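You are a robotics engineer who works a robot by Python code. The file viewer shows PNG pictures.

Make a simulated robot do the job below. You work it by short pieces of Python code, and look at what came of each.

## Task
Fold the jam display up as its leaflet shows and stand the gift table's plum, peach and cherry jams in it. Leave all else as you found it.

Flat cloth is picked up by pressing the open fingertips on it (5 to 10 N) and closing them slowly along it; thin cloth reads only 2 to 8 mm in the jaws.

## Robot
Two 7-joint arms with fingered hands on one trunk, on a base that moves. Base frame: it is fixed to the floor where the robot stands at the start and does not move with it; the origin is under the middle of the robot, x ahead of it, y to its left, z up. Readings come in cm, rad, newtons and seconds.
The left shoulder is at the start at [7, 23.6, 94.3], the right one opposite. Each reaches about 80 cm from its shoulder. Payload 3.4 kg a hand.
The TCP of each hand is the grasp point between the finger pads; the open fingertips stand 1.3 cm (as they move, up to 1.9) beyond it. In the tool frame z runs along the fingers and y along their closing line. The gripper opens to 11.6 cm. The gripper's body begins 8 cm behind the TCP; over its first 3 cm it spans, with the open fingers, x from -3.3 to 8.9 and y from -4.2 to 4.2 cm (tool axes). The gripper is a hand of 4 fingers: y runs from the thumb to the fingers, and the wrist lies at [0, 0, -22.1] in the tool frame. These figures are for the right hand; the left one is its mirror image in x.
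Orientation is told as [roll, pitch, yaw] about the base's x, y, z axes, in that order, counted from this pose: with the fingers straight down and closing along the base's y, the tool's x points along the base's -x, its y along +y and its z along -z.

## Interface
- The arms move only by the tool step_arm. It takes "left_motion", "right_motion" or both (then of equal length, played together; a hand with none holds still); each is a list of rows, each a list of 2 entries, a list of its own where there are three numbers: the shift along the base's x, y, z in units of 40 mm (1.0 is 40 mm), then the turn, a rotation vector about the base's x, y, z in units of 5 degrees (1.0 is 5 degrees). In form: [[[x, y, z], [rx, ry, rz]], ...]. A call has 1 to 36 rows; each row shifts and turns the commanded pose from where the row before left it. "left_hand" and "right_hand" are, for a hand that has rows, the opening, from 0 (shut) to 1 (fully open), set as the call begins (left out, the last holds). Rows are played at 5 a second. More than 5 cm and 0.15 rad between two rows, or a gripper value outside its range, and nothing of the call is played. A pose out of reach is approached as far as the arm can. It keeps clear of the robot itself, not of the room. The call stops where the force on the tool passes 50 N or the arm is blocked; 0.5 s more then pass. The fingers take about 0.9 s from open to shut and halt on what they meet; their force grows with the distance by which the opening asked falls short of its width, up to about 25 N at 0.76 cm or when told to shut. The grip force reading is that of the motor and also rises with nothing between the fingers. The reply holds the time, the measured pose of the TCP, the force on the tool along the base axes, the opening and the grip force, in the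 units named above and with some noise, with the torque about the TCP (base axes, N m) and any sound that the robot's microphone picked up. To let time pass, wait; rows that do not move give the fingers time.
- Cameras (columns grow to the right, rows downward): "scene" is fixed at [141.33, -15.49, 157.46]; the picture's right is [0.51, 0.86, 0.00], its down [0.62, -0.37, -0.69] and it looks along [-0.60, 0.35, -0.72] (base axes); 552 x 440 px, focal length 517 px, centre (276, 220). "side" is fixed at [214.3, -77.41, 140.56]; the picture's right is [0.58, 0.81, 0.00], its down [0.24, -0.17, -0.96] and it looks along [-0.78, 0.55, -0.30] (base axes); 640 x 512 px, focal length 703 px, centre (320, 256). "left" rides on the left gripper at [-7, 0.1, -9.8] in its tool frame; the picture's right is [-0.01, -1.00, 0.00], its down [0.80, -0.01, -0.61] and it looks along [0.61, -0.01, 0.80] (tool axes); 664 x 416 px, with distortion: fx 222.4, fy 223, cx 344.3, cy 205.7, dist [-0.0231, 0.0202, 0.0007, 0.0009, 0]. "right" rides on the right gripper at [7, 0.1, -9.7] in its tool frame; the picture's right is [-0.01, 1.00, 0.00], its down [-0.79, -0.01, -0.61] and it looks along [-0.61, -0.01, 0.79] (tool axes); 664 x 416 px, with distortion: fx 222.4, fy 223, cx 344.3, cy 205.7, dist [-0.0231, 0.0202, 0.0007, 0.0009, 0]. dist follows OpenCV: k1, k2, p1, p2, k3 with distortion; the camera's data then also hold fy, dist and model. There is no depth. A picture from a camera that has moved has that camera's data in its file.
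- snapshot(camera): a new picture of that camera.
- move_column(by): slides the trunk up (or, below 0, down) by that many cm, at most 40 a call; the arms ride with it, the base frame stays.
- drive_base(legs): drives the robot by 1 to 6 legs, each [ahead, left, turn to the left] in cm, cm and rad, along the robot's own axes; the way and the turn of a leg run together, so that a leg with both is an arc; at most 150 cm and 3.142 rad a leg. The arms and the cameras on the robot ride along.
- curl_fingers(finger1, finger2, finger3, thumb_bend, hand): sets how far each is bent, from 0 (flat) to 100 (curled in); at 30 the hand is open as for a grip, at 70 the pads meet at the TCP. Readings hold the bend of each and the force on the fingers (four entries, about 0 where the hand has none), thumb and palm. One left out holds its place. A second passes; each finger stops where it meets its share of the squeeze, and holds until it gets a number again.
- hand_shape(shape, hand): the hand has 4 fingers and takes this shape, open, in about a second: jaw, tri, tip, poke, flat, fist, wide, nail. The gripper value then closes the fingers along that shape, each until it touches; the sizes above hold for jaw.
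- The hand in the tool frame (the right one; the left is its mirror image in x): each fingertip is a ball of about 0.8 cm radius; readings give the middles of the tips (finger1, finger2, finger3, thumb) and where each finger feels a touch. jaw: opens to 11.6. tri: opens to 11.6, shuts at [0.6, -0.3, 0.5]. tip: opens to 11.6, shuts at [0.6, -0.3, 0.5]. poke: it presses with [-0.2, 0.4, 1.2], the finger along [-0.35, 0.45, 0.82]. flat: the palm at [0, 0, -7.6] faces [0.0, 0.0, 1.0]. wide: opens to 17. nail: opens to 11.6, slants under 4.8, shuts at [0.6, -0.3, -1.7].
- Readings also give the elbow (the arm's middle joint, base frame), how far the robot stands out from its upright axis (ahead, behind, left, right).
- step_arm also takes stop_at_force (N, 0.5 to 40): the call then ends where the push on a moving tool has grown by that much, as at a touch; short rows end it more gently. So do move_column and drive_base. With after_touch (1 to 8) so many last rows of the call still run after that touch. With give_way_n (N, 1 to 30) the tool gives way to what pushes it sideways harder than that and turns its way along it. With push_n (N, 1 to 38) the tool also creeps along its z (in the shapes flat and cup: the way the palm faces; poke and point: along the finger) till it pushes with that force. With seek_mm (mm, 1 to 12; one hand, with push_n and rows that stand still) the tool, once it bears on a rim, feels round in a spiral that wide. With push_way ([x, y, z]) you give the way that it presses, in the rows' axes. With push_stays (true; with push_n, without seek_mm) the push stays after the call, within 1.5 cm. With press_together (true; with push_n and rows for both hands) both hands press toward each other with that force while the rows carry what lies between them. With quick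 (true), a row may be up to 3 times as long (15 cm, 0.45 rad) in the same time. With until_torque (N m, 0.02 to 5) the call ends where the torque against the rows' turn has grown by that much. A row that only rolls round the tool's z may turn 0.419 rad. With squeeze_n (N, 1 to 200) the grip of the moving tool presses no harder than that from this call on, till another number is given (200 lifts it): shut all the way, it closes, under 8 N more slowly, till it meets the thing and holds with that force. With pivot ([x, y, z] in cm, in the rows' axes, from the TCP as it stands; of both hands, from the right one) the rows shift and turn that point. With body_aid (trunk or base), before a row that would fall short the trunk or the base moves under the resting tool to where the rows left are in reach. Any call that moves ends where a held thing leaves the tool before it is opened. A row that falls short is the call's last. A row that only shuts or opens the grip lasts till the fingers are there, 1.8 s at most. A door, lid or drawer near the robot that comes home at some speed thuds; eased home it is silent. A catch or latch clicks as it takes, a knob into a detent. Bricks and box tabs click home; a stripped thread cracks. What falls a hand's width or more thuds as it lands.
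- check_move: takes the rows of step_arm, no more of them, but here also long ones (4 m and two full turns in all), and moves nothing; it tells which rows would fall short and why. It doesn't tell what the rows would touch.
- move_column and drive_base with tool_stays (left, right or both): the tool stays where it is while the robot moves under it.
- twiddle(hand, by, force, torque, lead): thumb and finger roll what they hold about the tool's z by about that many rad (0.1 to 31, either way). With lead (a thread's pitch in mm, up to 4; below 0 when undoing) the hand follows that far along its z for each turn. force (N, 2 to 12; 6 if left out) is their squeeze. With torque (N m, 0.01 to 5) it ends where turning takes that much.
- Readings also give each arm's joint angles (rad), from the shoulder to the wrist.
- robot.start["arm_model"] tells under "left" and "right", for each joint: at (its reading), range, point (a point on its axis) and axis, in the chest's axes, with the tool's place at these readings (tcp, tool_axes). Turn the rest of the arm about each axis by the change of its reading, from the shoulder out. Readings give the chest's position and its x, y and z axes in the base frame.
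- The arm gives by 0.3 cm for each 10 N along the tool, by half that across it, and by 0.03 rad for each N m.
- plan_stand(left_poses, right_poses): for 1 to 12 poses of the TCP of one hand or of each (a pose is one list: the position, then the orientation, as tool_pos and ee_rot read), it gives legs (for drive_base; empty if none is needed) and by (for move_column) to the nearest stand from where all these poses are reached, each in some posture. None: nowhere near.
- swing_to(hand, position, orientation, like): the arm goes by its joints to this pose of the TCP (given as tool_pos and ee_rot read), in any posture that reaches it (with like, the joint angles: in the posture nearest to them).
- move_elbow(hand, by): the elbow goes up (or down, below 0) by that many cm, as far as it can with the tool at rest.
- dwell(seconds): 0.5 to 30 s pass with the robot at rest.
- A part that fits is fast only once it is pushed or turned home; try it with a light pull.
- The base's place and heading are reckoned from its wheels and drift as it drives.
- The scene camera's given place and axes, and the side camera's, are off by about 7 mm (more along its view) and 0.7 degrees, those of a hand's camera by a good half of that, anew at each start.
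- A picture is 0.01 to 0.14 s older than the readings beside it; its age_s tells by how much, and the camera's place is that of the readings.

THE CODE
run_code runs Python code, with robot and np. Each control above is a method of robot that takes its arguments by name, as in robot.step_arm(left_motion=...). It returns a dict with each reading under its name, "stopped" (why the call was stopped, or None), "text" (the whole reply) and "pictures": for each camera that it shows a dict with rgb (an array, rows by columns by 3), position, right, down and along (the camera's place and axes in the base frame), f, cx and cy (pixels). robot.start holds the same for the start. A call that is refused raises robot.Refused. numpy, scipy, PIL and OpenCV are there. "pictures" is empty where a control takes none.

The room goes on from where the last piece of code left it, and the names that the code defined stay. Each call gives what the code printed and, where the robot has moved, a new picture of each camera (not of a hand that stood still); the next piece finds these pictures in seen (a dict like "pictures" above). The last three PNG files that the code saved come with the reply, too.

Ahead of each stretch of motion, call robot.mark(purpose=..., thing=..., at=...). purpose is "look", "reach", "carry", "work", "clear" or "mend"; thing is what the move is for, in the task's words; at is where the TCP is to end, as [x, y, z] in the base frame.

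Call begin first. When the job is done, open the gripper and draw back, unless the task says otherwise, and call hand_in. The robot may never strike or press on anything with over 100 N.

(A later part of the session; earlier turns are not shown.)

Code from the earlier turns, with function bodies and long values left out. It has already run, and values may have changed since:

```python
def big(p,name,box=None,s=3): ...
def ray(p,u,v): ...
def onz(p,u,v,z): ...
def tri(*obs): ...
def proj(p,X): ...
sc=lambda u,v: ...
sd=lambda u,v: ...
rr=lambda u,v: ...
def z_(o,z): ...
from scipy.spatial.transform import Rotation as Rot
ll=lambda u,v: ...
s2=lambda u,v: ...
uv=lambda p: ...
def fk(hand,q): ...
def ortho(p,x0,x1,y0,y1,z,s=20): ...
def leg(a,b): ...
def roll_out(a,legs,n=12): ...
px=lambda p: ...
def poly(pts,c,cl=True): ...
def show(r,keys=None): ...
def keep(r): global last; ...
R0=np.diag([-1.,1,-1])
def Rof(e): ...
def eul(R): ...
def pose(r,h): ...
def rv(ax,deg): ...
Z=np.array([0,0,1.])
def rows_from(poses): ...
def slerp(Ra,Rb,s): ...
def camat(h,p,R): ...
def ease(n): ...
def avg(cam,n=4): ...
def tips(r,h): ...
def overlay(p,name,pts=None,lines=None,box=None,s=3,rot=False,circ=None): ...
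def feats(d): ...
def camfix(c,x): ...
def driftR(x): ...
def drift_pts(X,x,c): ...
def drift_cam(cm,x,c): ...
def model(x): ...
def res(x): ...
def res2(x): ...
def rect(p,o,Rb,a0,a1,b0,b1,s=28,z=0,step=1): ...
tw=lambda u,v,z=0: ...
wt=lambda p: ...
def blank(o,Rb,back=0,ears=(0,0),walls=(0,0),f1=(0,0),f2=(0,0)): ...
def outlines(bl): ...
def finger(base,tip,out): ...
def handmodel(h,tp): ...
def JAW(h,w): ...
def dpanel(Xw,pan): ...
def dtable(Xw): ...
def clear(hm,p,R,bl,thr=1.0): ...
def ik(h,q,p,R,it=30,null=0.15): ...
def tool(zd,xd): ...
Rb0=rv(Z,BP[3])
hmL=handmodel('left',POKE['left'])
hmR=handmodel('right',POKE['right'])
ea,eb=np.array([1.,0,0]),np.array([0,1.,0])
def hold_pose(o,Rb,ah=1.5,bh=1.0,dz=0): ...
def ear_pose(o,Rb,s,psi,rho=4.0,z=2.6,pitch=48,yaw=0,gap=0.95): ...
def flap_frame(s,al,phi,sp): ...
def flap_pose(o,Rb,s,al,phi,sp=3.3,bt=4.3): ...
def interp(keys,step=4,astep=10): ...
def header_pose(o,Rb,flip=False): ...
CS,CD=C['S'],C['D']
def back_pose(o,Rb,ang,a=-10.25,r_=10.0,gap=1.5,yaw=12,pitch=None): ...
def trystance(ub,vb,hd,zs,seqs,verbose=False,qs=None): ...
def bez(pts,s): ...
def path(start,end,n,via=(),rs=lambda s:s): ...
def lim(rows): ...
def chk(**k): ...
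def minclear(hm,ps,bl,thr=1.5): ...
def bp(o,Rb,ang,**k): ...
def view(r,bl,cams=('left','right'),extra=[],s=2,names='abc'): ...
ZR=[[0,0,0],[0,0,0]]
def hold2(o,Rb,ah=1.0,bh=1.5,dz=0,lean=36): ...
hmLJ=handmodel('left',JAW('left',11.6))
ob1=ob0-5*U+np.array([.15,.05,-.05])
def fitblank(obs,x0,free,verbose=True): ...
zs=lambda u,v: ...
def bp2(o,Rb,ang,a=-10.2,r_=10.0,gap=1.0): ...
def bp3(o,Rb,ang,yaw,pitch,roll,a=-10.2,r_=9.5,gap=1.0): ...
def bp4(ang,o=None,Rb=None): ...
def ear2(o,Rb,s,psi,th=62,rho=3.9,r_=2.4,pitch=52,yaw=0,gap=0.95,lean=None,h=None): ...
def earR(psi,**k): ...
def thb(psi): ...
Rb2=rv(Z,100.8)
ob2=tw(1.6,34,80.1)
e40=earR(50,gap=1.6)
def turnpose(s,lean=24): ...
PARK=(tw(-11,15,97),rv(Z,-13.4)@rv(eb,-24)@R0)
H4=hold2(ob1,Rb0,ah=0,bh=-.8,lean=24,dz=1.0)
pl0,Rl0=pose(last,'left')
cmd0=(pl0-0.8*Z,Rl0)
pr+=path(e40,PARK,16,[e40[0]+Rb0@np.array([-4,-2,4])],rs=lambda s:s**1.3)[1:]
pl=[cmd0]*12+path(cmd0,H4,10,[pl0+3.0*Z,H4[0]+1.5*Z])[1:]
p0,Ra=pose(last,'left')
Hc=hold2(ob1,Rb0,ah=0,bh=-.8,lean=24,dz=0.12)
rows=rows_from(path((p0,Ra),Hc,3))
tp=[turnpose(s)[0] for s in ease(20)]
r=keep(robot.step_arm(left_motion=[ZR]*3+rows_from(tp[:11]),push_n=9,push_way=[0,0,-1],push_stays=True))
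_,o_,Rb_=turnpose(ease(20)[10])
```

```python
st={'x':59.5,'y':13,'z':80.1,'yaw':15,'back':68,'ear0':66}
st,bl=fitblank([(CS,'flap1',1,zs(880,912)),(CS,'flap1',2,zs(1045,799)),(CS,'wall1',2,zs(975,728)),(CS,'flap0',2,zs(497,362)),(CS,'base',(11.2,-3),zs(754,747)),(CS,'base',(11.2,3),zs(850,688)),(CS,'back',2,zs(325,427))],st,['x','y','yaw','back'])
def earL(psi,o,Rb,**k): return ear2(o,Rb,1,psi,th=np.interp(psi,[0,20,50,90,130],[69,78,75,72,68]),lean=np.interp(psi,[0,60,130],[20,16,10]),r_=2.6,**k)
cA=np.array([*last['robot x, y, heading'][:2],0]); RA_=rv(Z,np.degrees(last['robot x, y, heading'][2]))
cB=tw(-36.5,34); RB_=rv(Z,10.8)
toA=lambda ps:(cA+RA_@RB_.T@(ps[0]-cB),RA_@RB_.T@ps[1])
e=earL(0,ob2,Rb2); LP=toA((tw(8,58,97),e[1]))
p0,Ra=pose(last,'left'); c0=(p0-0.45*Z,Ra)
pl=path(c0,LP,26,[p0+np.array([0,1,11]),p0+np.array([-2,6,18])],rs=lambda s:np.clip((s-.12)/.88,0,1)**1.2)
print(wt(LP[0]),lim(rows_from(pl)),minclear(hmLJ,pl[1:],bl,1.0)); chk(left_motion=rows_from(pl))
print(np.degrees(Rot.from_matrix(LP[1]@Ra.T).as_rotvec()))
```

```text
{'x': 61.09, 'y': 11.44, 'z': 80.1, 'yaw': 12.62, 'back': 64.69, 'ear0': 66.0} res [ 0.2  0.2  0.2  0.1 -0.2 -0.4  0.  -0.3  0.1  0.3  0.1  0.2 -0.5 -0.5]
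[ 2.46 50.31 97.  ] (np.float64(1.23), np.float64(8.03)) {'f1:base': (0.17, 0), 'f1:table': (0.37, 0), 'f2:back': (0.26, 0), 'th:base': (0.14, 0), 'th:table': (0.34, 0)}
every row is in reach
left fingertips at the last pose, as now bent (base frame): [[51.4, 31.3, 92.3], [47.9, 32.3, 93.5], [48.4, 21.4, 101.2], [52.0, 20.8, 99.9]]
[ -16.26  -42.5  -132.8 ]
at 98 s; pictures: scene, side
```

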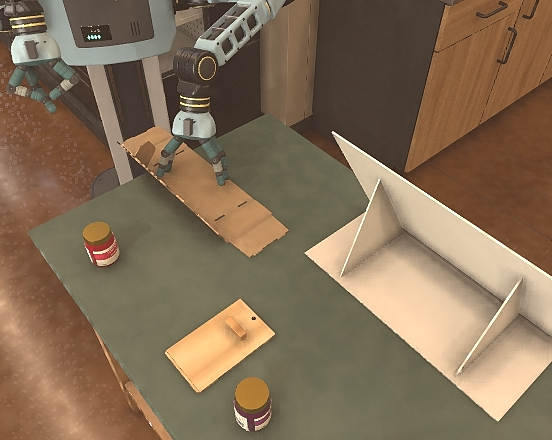

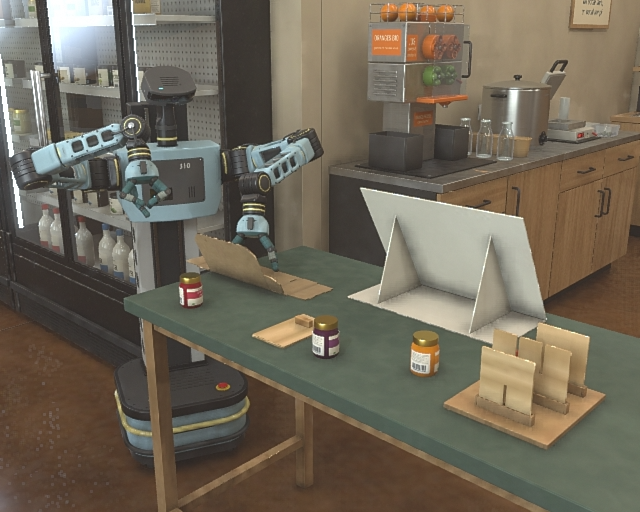

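```python
robot.mark(purpose='mend',thing='jam display',at=LP[0].tolist())
r=keep(robot.step_arm(left_motion=rows_from(pl))); show(r)
a=last['robot x, y, heading']; lg=[leg(a,(cB[0],cB[1],np.radians(10.8)))]; print(lg)
r=keep(robot.drive_base(legs=lg)); show(r); rB=r
SB=avg('scene',3); DB=avg('side',3); RB=avg('right',2); LB=avg('left',2)
view(r,bl,cams=('scene','right','left'))
```

```text
t 103.7 stopped None
left [50.1  26.75 97.13] rot [-38.   20.5 -12.8] F [0.3, 0.9, 0.0] w 11.56 ff 0.0 jaw q [ 1.81  1.06 -1.49  1.44 -0.72  1.81 -0.83] elb [ 33.92  52.95 104.01]
right [ 43.75 -10.58  96.89] rot [ -0.1 -24.  -13.5] F [0.5, 0.3, 1.1] w 0.0 ff 0.0 poke q [ 1.83  0.76 -1.3   1.98  1.53 -1.76 -0.37] elb [ 18.81 -32.02 106.57]
base [1.28, 13.66, -0.234] chest [1.43, 13.59, 100.28]
  | left joints allow a turn about the tool's z of: [2.269, -4.014]
[[13.969829684762844, -10.053381889867923, 0.4224955592153876]]
t 105.7 stopped None
left [54.29 35.28 97.11] rot [-38.2  20.5  11.3] F [-1.0, -0.2, 0.5] w 11.56 ff 0.0 jaw q [ 1.81  1.06 -1.49  1.43 -0.72  1.81 -0.83] elb [ 28.28  53.08 104.44]
right [63.78 -1.3  96.82] rot [ -0.1 -23.8  10.5] F [0.5, 0.4, 0.4] w 0.0 ff 0.1 poke q [ 1.83  0.76 -1.3   1.98  1.53 -1.76 -0.37] elb [ 49.87 -31.19 106.78]
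base [14.9, 3.3, 0.188] chest [15.28, 3.56, 100.17]
at 106 s; pictures: scene, right, left, side, a.png, b.png, c.png
```

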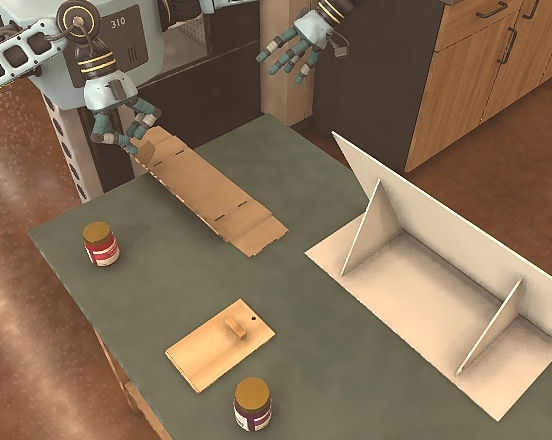

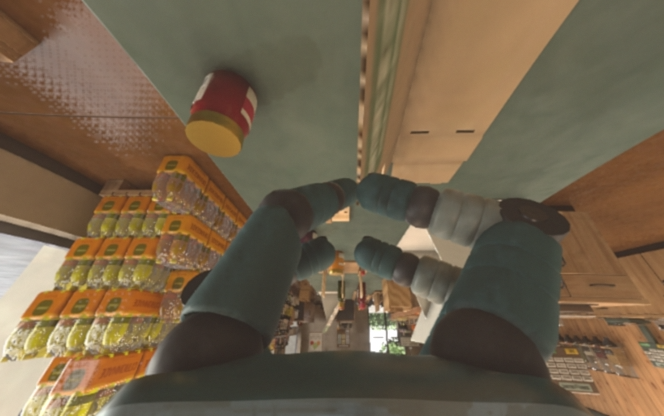

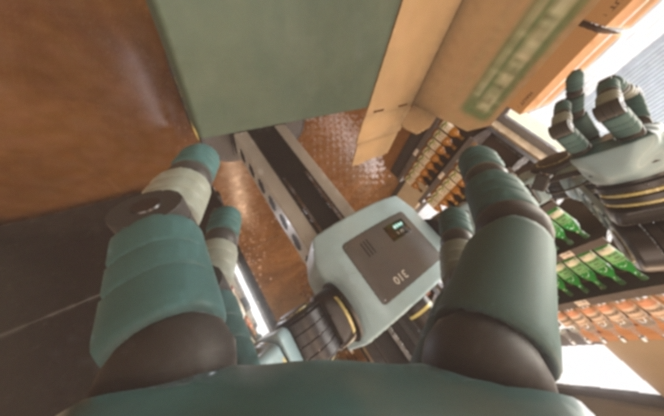

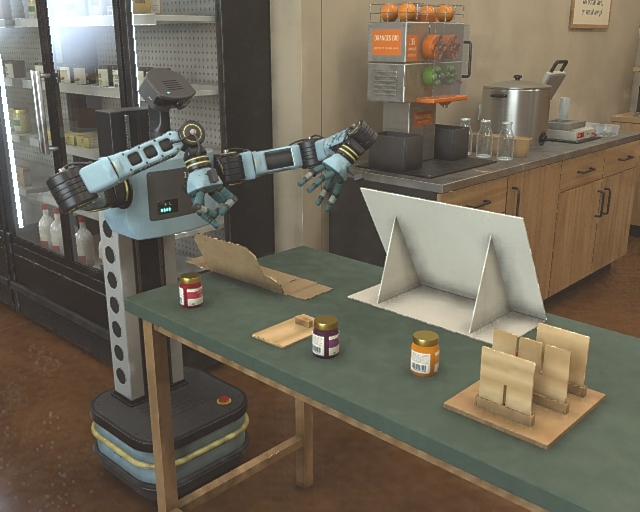

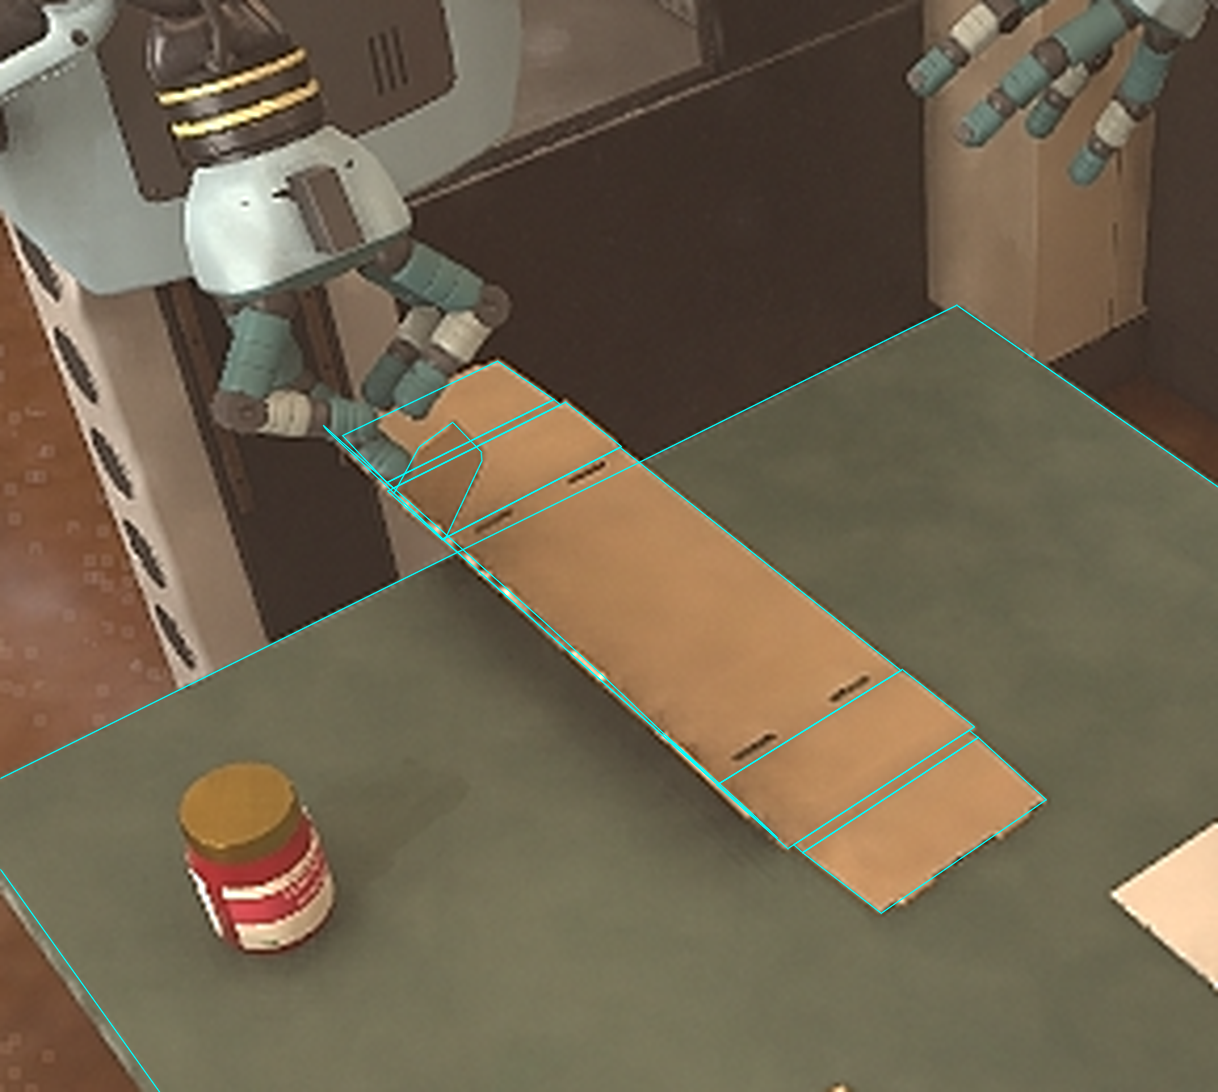

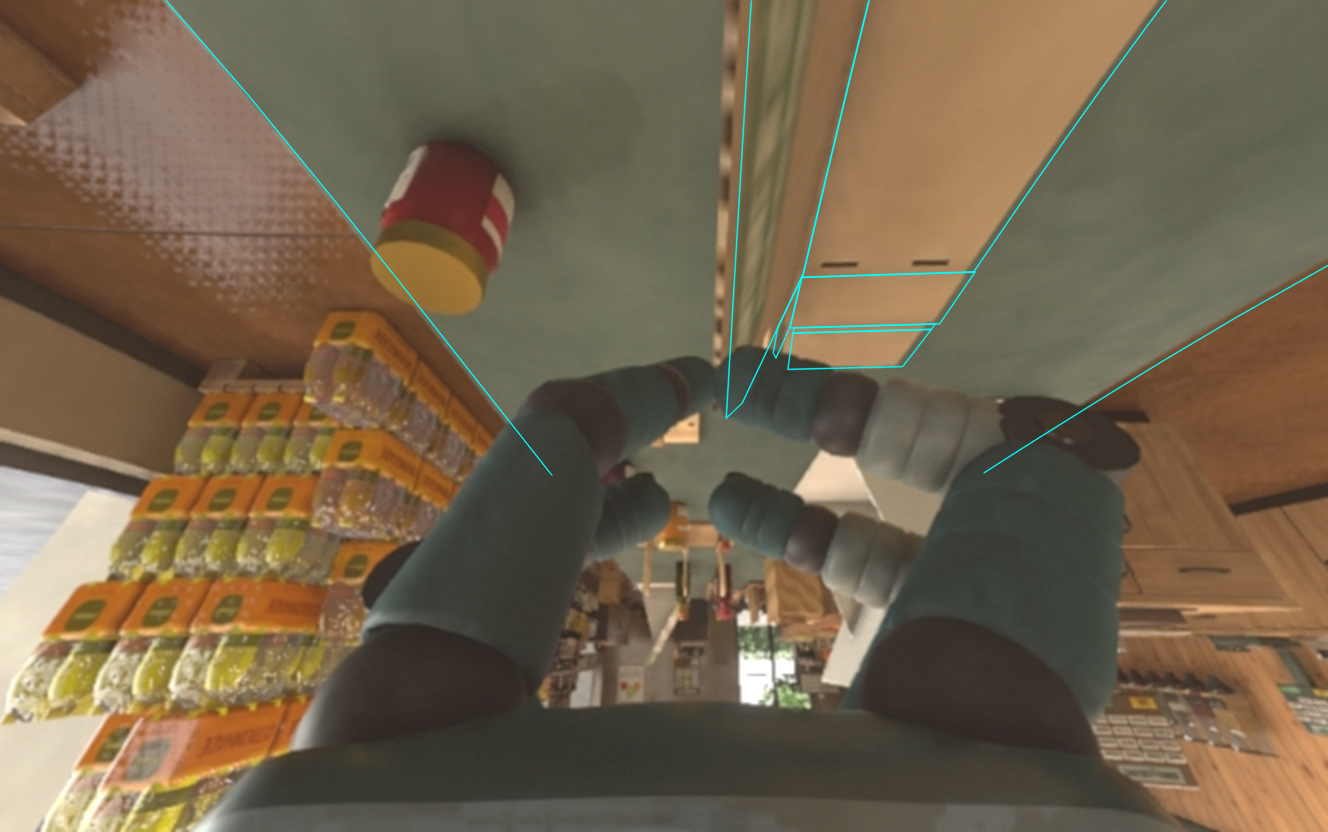

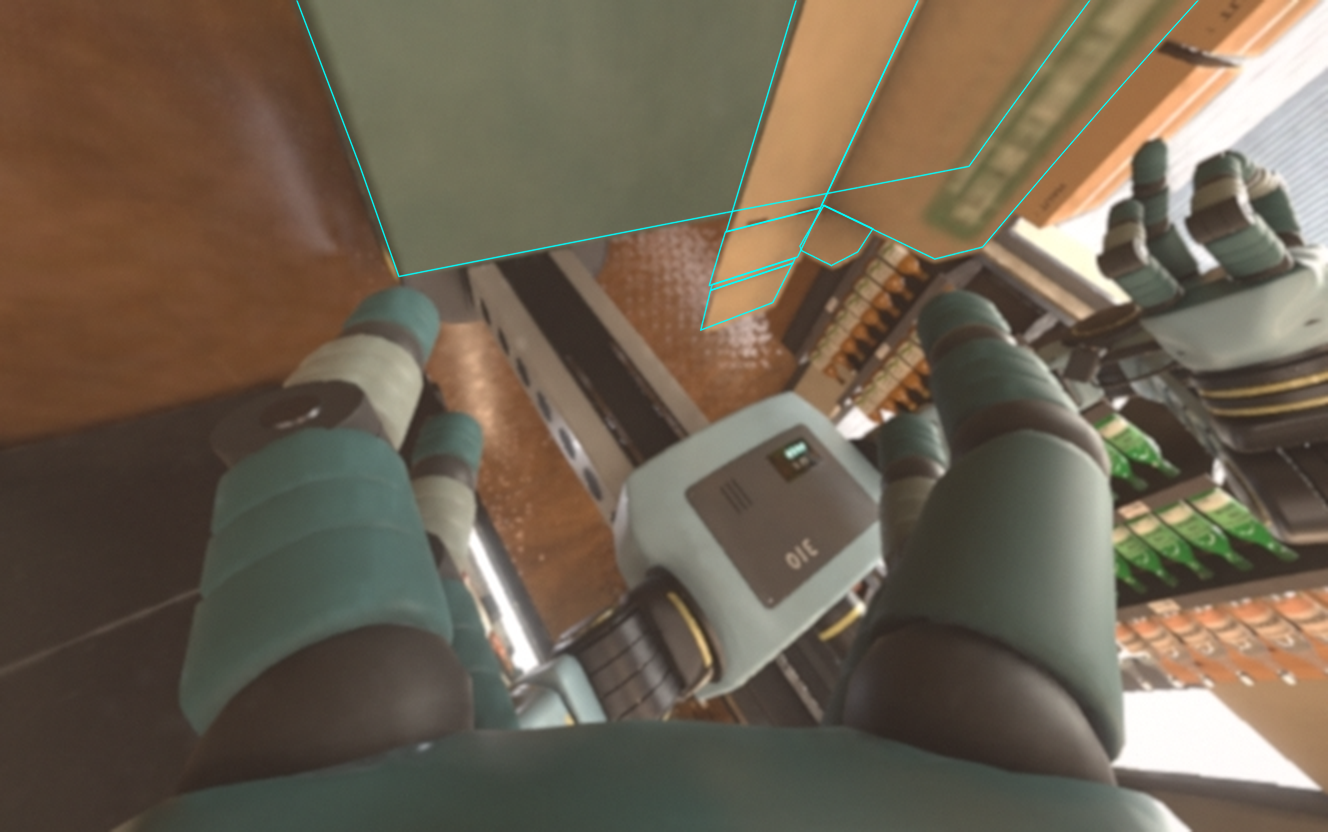

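```python
ob3=np.array([st['x'],st['y'],80.1]); Rb3=rv(Z,st['yaw'])
def head_pose(o,Rb,th,a=-2,r_=11,lean=20,h='right'):
    Rk=Rb@rv(ea,90-th); sg=-1 if h=='right' else 1
    R=Rk@rv(eb,sg*lean)@R0
    return o+Rb@np.array([0,-5.75,0])+Rk@np.array([a,0,r_]),R
G0=head_pose(ob3,Rb3,63.5); G0u=(G0[0]-4.5*G0[1][:,2],G0[1])
pr=path(pose(last,'right'),G0u,6)+[(G0[0]-k*G0[1][:,2],G0[1]) for k in (3,1.5,.5,0)]
hmRJ=handmodel('right',JAW('right',4.0))
print(G0[0],G0[1][:,2],lim(rows_from(pr)),minclear(hmRJ,pr,blank(ob3,Rb3,63.5,(66,0)),2.2))
def turn2(s):
    o=ob3+(ob2-ob3)*s**1.2; Rb=rv(Z,st['yaw']+(100.8-st['yaw'])*s); return head_pose(o,Rb,63.5),o,Rb
tp=[turn2(s)[0] for s in ease(16)]
def hold3(o,Rb,h,ah,bh,w=3.0,dz=0,lean=18):
    sg=-1 if h=='right' else 1
    R=Rb@rv(ea,-4)@rv(eb,sg*lean)@R0 if h=='right' else Rb@rv(ea,-4)@rv(eb,sg*lean)@R0
    tp_=np.array(JAW(h,w))@R.T
    return o+Rb@np.array([ah,bh,0.95+dz])-np.array([0,0,tp_[:,2].min()]),R
HB=hold3(ob2,Rb2,'right',-1.0,-1.6)
print(lim(rows_from(tp)),clear(handmodel('right',JAW('right',3.0)),*HB,blank(ob2,Rb2,78,(66,0)),1.5))
chk(right_motion=rows_from(pr+tp[1::2]+[tp[-1],(tp[-1][0]-4.5*tp[-1][1][:,2],tp[-1][1]),HB]))
for s in np.linspace(0,1,6):
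    _,o,Rb=turn2(s); b_=blank(o,Rb,64,(66,0)); pts=np.vstack(outlines(b_)); print(round(s,1),'cherry dist',np.linalg.norm(pts[:,:2]-[71,-11.8],axis=1).min().round(1),'max u',wt(pts)[:,0].max().round(1),'min u',wt(pts)[:,0].min().round(1),clear(hmLJ,*pose(last,'left'),b_,5))
```

```text
[61.46  0.6  89.94] [ 0.24  0.48 -0.84] (np.float64(1.5), np.float64(5.5)) {'f1:back': (1.9, 6), 'th:back': (1.9, 6), 'f2:back': (1.9, 7), 'f3:back': (1.9, 7)}
(np.float64(1.04), np.float64(6.87)) {'f1:base': 0.05, 'f1:table': 0.25, 'f2:base': 1.22, 'f2:table': 1.42, 'f3:back': 0.37, 'th:base': 0.37, 'th:back': 0.04, 'th:table': 0.57}
every row is in reach
right fingertips at the last pose, as now bent (base frame): [[53.1, 7.1, 84.1], [52.4, 10.6, 85.2], [54.8, 11.1, 85.4], [54.0, 9.8, 82.1]]
0.0 cherry dist 13.9 max u 33.5 min u -12.8 {}
0.2 cherry dist 15.6 max u 32.5 min u -14.3 {}
0.4 cherry dist 13.2 max u 28.9 min u -14.0 {}
0.6 cherry dist 12.4 max u 23.1 min u -11.8 {}
0.8 cherry dist 12.3 max u 17.5 min u -8.2 {}
1.0 cherry dist 9.4 max u 13.3 min u -4.2 {}
at 106 s; pictures: scene, side
```

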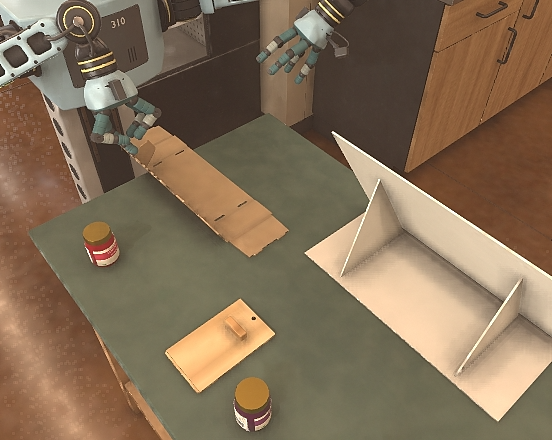

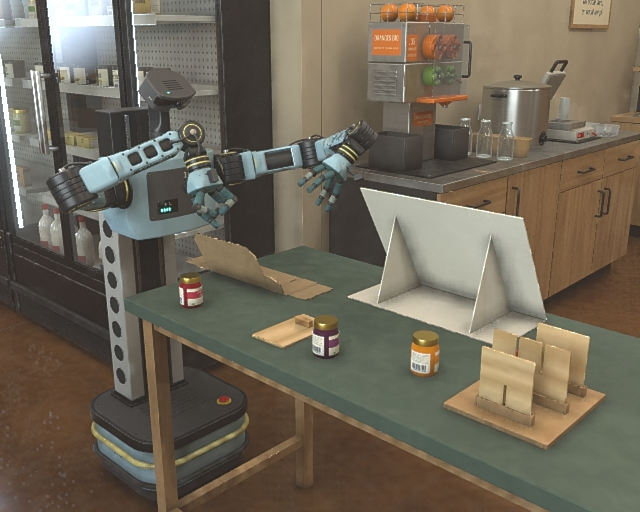

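```python
robot.mark(purpose='reach',thing='jam display back panel',at=G0[0].tolist())
r=keep(robot.hand_shape(shape='jaw',hand='right'))
r=keep(robot.step_arm(right_motion=rows_from(pr),right_hand=0.35)); show(r); print(G0[0],r['right_finger forces'])
view(r,blank(ob3,Rb3,63.5,(66,0)),cams=('right',))
```

```text
t 109.9 stopped None
left [54.37 35.33 97.06] rot [-38.2  20.5  11.3] F [0.3, -0.4, -0.4] w 11.56 ff 0.0 jaw q [ 1.81  1.06 -1.49  1.44 -0.72  1.8  -0.83] elb [ 28.28  53.08 104.44]
right [61.29  0.45 89.88] rot [ 28.  -18.2   3.3] F [0.3, 0.0, -0.4] w 4.01 ff 0.0 jaw q [ 1.5   1.07 -1.2   2.19  1.59 -1.28 -0.38] elb [ 45.89 -37.97 100.25]
base [14.9, 3.29, 0.188] chest [15.15, 3.51, 100.17]
  | right joints allow a turn about the tool's z of: [3.316, -2.618]
[61.46  0.6  89.94] [0.0, 0.0, 0.1, 0.1, 0.1, 0.0]
at 110 s; pictures: scene, right, side, a.png
```

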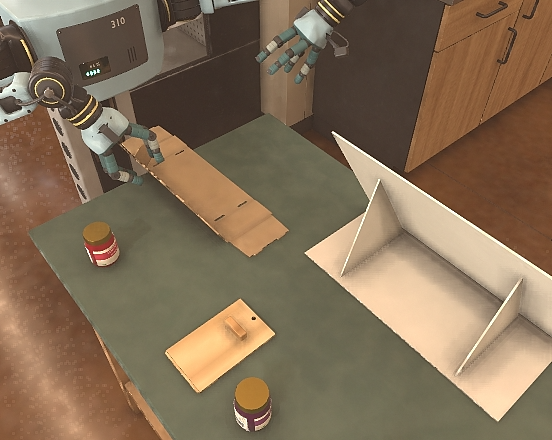

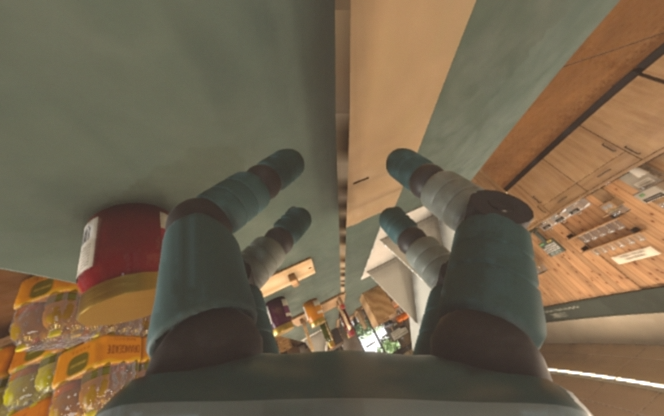

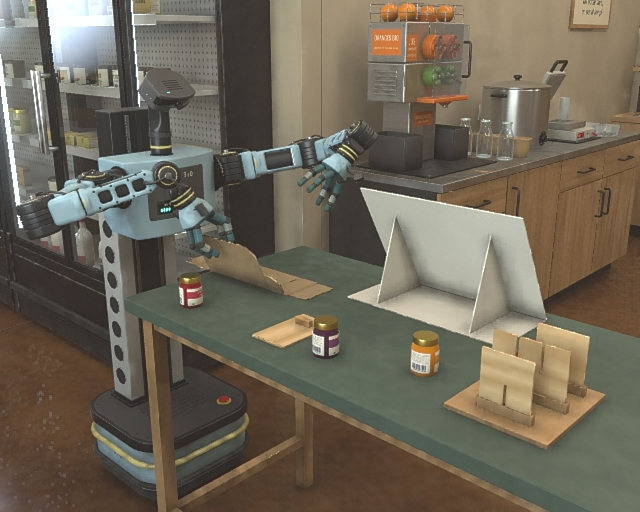

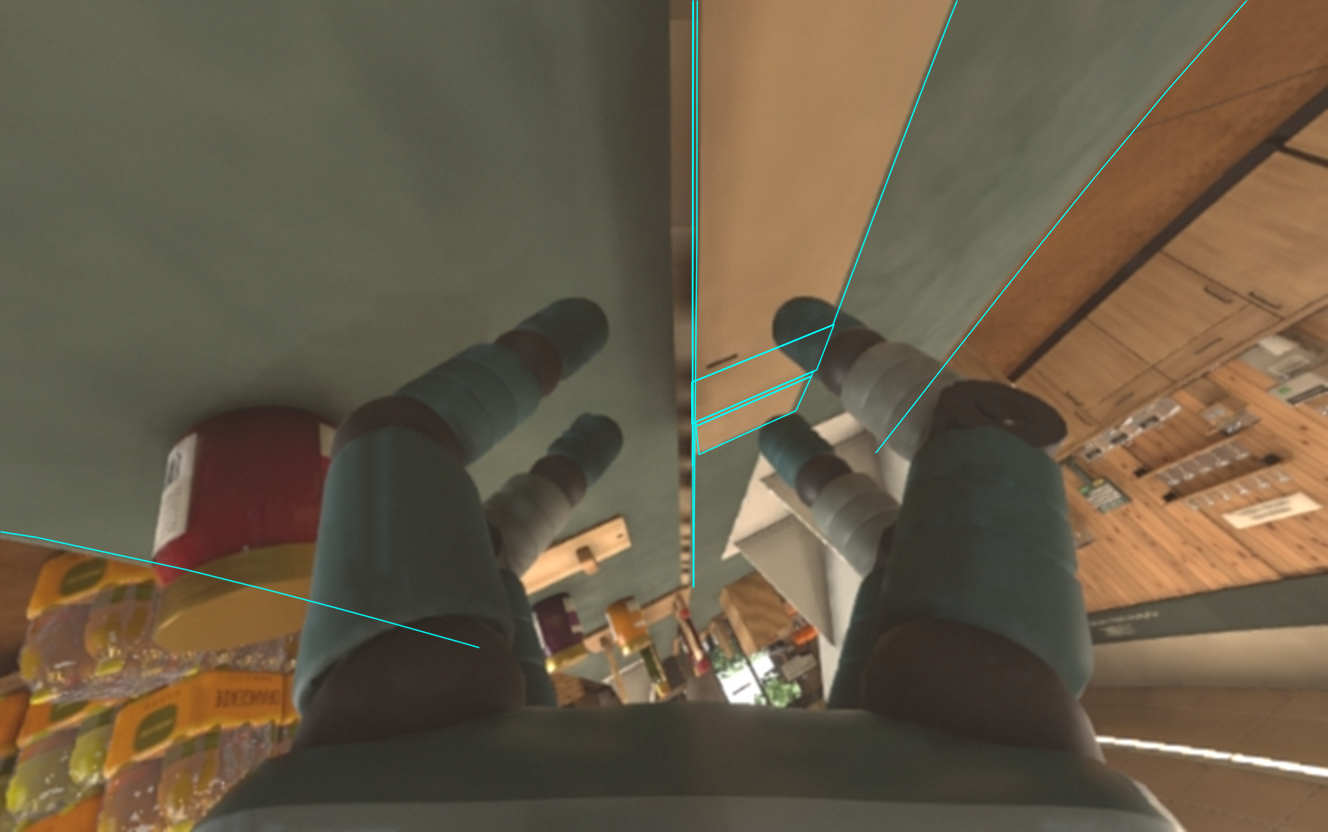

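```python
r=keep(robot.step_arm(right_motion=[ZR],right_hand=0,squeeze_n=16)); show(r); print(r['right_finger forces'],r['right_fingertips'])
robot.mark(purpose='carry',thing='jam display',at=tp[-1][0].tolist())
tp=[(p+Z*0.15*min(1,4*s,4*(1-s)),R) for (p,R),s in zip([turn2(s)[0] for s in ease(18)],ease(18))]
r=keep(robot.step_arm(right_motion=rows_from(tp))); show(r); print(r['right_finger forces'],tp[-1][0])
view(r,blank(ob2,Rb2,63.5,(66,0)),cams=('scene','left','right'))
```

```text
t 111.9 stopped None
left [54.38 35.33 97.05] rot [-38.2  20.5  11.3] F [-0.2, 0.2, 0.1] w 11.56 ff 0.1 jaw q [ 1.81  1.06 -1.49  1.44 -0.72  1.8  -0.83] elb [ 28.28  53.08 104.44]
right [61.29  0.45 89.87] rot [ 27.9 -18.2   3.3] F [0.5, -0.2, 0.9] w 0.0 ff 15.9 jaw q [ 1.5   1.07 -1.2   2.19  1.59 -1.28 -0.38] elb [ 45.89 -37.97 100.25]
base [14.9, 3.29, 0.188] chest [15.16, 3.52, 100.17]
  | right joints allow a turn about the tool's z of: [3.316, -2.618]
[14.5, 14.4, 14.7, 0.1, 14.3, 0.0] [[1.82, 0.68, 0.38], [-1.95, 0.76, 0.35], [-1.88, -0.61, 0.51], [1.88, -0.64, 0.37]]
t 116.1 stopped None
left [54.37 35.39 97.04] rot [-38.2  20.5  11.3] F [-0.5, -0.2, -0.5] w 11.56 ff 0.0 jaw q [ 1.82  1.06 -1.49  1.43 -0.72  1.81 -0.83] elb [ 28.41  52.87 103.94]
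right [63.1  10.54 89.95] rot [ 28.1 -17.9  91.2] F [0.0, -0.3, -0.2] w 0.0 ff 15.7 jaw q [ 1.56  0.24 -1.23  1.02  1.98 -1.88 -2.13] elb [ 53.57 -17.26 100.54]
base [14.9, 3.29, 0.188] chest [15.3, 3.63, 100.06]
  | right joints allow a turn about the tool's z of: [5.411, -0.873]
[14.8, 15.6, 15.5, 0.0, 15.1, 0.1] [63.18 10.54 89.94]
at 116 s; pictures: scene, right, side, a.png, b.png, c.png
```

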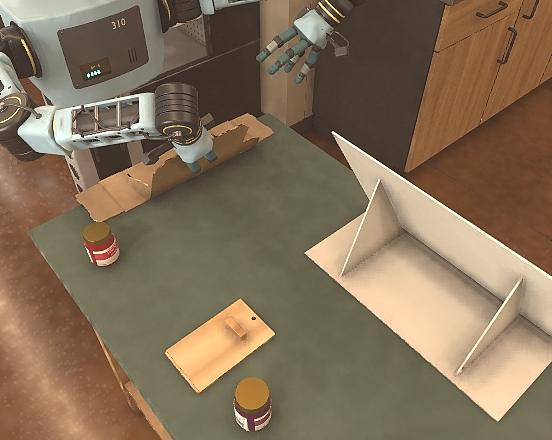

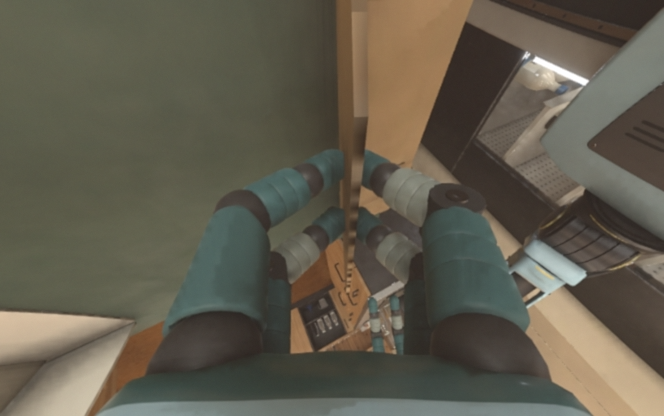

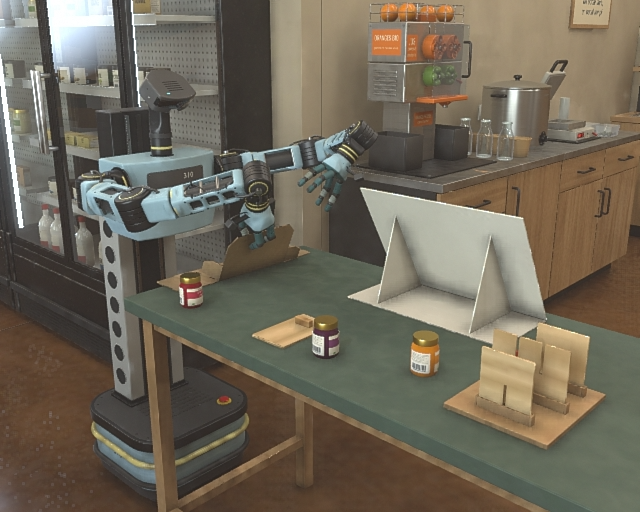

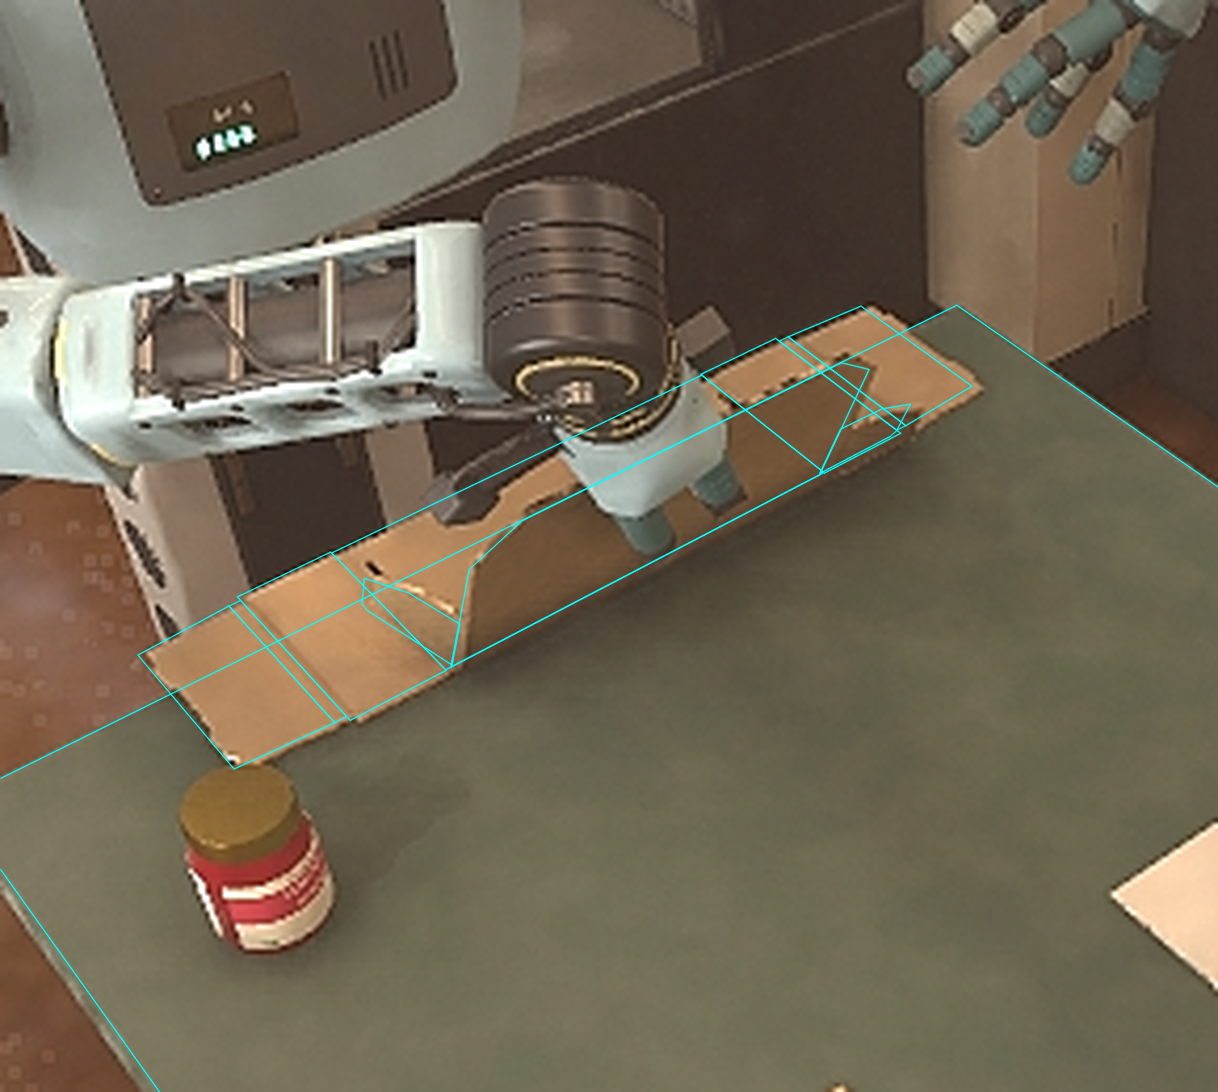

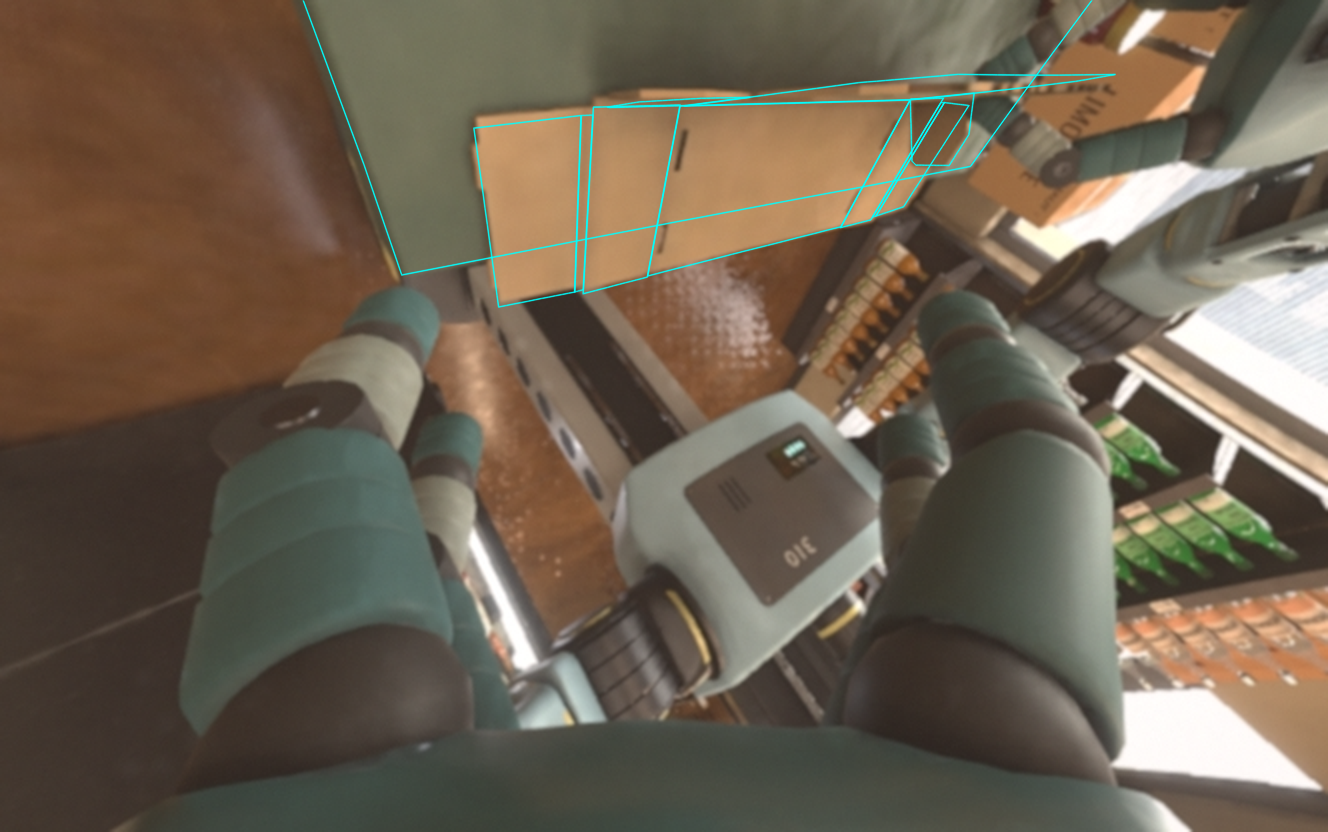

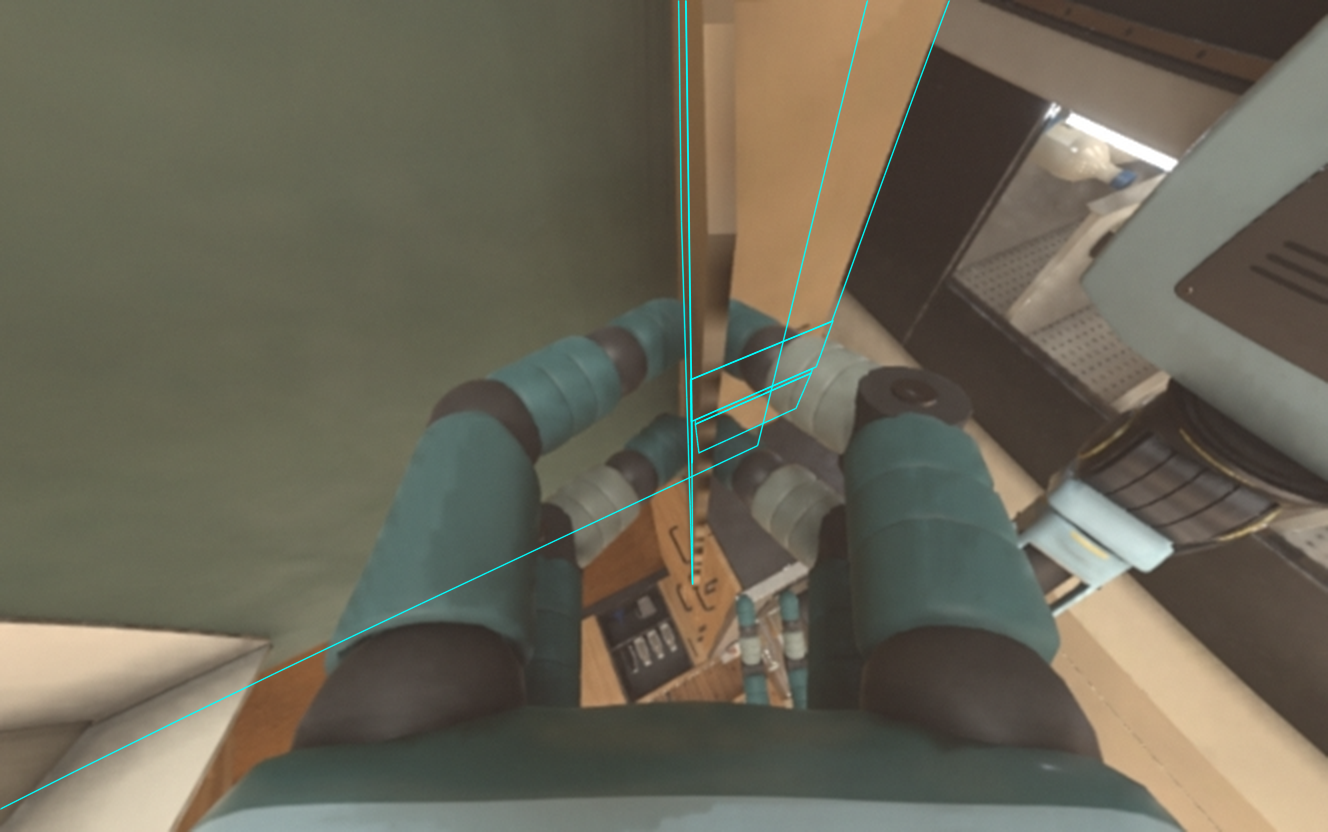

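```python
ob2=tw(1.75,34.3,80.1)
def hold3(o,Rb,h,ah,bh,w=1.7,dz=0,lean=18,fw=3):
    sg=-1 if h=='right' else 1
    R=Rb@rv(ea,-fw)@rv(eb,sg*lean)@R0
    tp_=np.array(JAW(h,w))@R.T
    return o+Rb@np.array([ah,bh,1.0+dz])-np.array([0,0,tp_[:,2].min()]),R
hmR17=handmodel('right',JAW('right',1.7))
HB=hold3(ob2,Rb2,'right',-1.0,-1.0,dz=1.3)
p0,Ra=pose(last,'right'); up=(p0-4.6*Ra[:,2],Ra)
pr=[(p0,Ra),(p0,Ra),(p0,Ra)]+[(p0-k*Ra[:,2],Ra) for k in (.8,2.4)]+path((p0-4.2*Ra[:,2],Ra),HB,12,[up[0]+Rb2@np.array([0,1,2.5]),HB[0]+Rb2@np.array([0,1,13])])
b2=blank(ob2,Rb2,64,(64,0))
print(len(pr),lim(rows_from(pr)),minclear(hmR17,pr[5:],b2,1.2),clear(hmR17,*hold3(ob2,Rb2,'right',-1,-1),blank(ob2,Rb2,78,(64,0)),1.2))
def thL(psi): return np.interp(psi,[0,20,50,90,130],[64,74,71,68,65])
def earL(psi,**k): return ear2(ob2,Rb2,1,psi,th=thL(psi),lean=np.interp(psi,[0,60,130],[22,17,11]),r_=2.6,pitch=56,**k)
for psi in (0,20,45,70,90,110,130): print(psi,clear(hmL,*earL(psi),blank(ob2,Rb2,thL(psi),(64,psi)),1.0))
E0=earL(0,gap=1.7)
pl=path(pose(last,'left'),E0,len(pr)-1,[E0[0]+Rb2@np.array([2.5,-6,7])])
print(lim(rows_from(pl)),minclear(hmL,pl,b2,1.0))
chk(left_motion=rows_from(pl),right_motion=rows_from(pr))
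chk(left_motion=rows_from(pl[::4]+[E0]+[earL(t) for t in (0,30,60,90,130)]),right_motion=rows_from(pr[::4]+[HB]*6))
```

```text
18 (np.float64(2.3), np.float64(3.08)) {'f1:back': (0.85, 0), 'f3:back': (1.03, 2), 'th:back': (-0.17, 3)} {'f1:base': 0.1, 'f1:table': 0.3, 'f3:back': 0.98, 'th:base': 0.27, 'th:back': 0.67, 'th:table': 0.47}
0 {'f2:ear1': 0.9, 'f3:ear1': 0.81, 'th:ear1': 0.05}
20 {'f3:ear1': 0.89, 'th:ear1': 0.05}
45 {'th:ear1': 0.05}
70 {'th:ear1': -0.06}
90 {'th:ear1': -0.12}
110 {'th:ear1': -0.1}
130 {'th:ear1': -0.01}
(np.float64(1.33), np.float64(0.34)) {'f2:ear1': (0.53, 17), 'f3:ear1': (0.35, 17), 'th:ear1': (0.8, 17), 'f1:table': (0.73, 17), 'th:table': (0.89, 17)}
every row is in reach
left fingertips at the last pose, as now bent (base frame): [[56.9, 33.0, 77.8], [53.4, 32.4, 79.2], [58.2, 22.1, 86.0], [61.7, 22.8, 84.7]]
right fingertips at the last pose, as now bent (base frame): [[53.2, 8.2, 82.9], [52.3, 11.7, 84.0], [53.6, 11.9, 84.1], [54.5, 8.4, 82.9]]
every row is in reach
left fingertips at the last pose, as now bent (base frame): [[54.0, 26.7, 80.2], [50.3, 26.0, 80.9], [53.7, 15.5, 88.1], [57.4, 16.3, 87.5]]
right fingertips at the last pose, as now bent (base frame): [[53.2, 8.2, 82.9], [52.3, 11.7, 84.0], [53.6, 11.9, 84.1], [54.5, 8.4, 82.9]]
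at 116 s; pictures: scene, side
```

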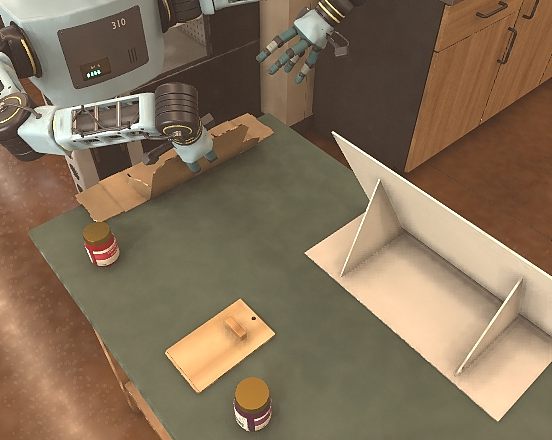

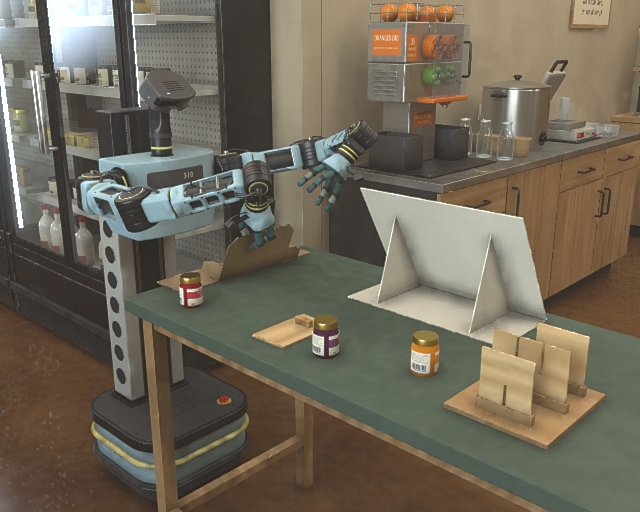

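```python
pr=[(p0,Ra),(p0,Ra),(p0,Ra)]+[(p0-k*Ra[:,2],Ra) for k in (.8,2.6)]+path((p0-4.6*Ra[:,2],Ra),HB,13,[up[0]+Rb2@np.array([0,.5,4.2]),HB[0]+Rb2@np.array([0,2,16])])
print(len(pr),lim(rows_from(pr)),minclear(hmR17,pr[5:],b2,1.2))
E0=earL(0,gap=1.5); E0u=(E0[0]+Rb2@np.array([.8,-1.6,2.0]),E0[1])
pl=path(pose(last,'left'),E0u,len(pr)-1,[E0[0]+Rb2@np.array([2.5,-6,8])]); print(minclear(hmL,pl,b2,1.2))
assert min([v[0] for v in minclear(hmR17,pr[5:],b2,1.2).values()]+[9])>0.5
robot.mark(purpose='reach',thing='jam display ear',at=E0[0].tolist())
r=keep(robot.hand_shape(shape='poke',hand='left'))
r=keep(robot.step_arm(left_motion=rows_from(pl),right_motion=rows_from(pr),right_hand=0.15)); show(r); print(HB[0],(tips(r,'right')-ob2)@Rb2)
view(r,b2,cams=('scene','left','right'))
```

```text
19 (np.float64(2.52), np.float64(2.86)) {'f1:back': (0.88, 0), 'th:back': (0.53, 2)}
{}
t 122.0 stopped None
left [58.96 28.9  84.42] rot [-33.9  21.9  10.9] F [-0.5, 0.2, 0.1] w 0.04 ff 0.1 poke q [ 1.59  0.87 -1.57  1.41 -0.87  1.56 -0.9 ] elb [ 33.56  50.3  101.26]
right [53.47  9.96 83.91] rot [ -3.3 -18.1 102.1] F [-0.5, -0.6, 0.2] w 1.79 ff 0.1 jaw q [ 1.47  0.6  -1.32  2.05  1.57 -1.46 -1.71] elb [ 52.25 -26.48  99.11]
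base [14.9, 3.29, 0.188] chest [15.25, 3.65, 100.62]
  | left joints allow a turn about the tool's z of: [2.094, -4.189]
  | right joints allow a turn about the tool's z of: [4.712, -1.222]
[53.6  10.04 83.8 ] [[-2.75  0.77  2.76]
 [ 0.94  0.85  3.94]
 [ 0.85 -2.56  4.11]
 [-2.65 -2.59  2.85]]
at 122 s; pictures: scene, right, left, side, a.png, b.png, c.png
```

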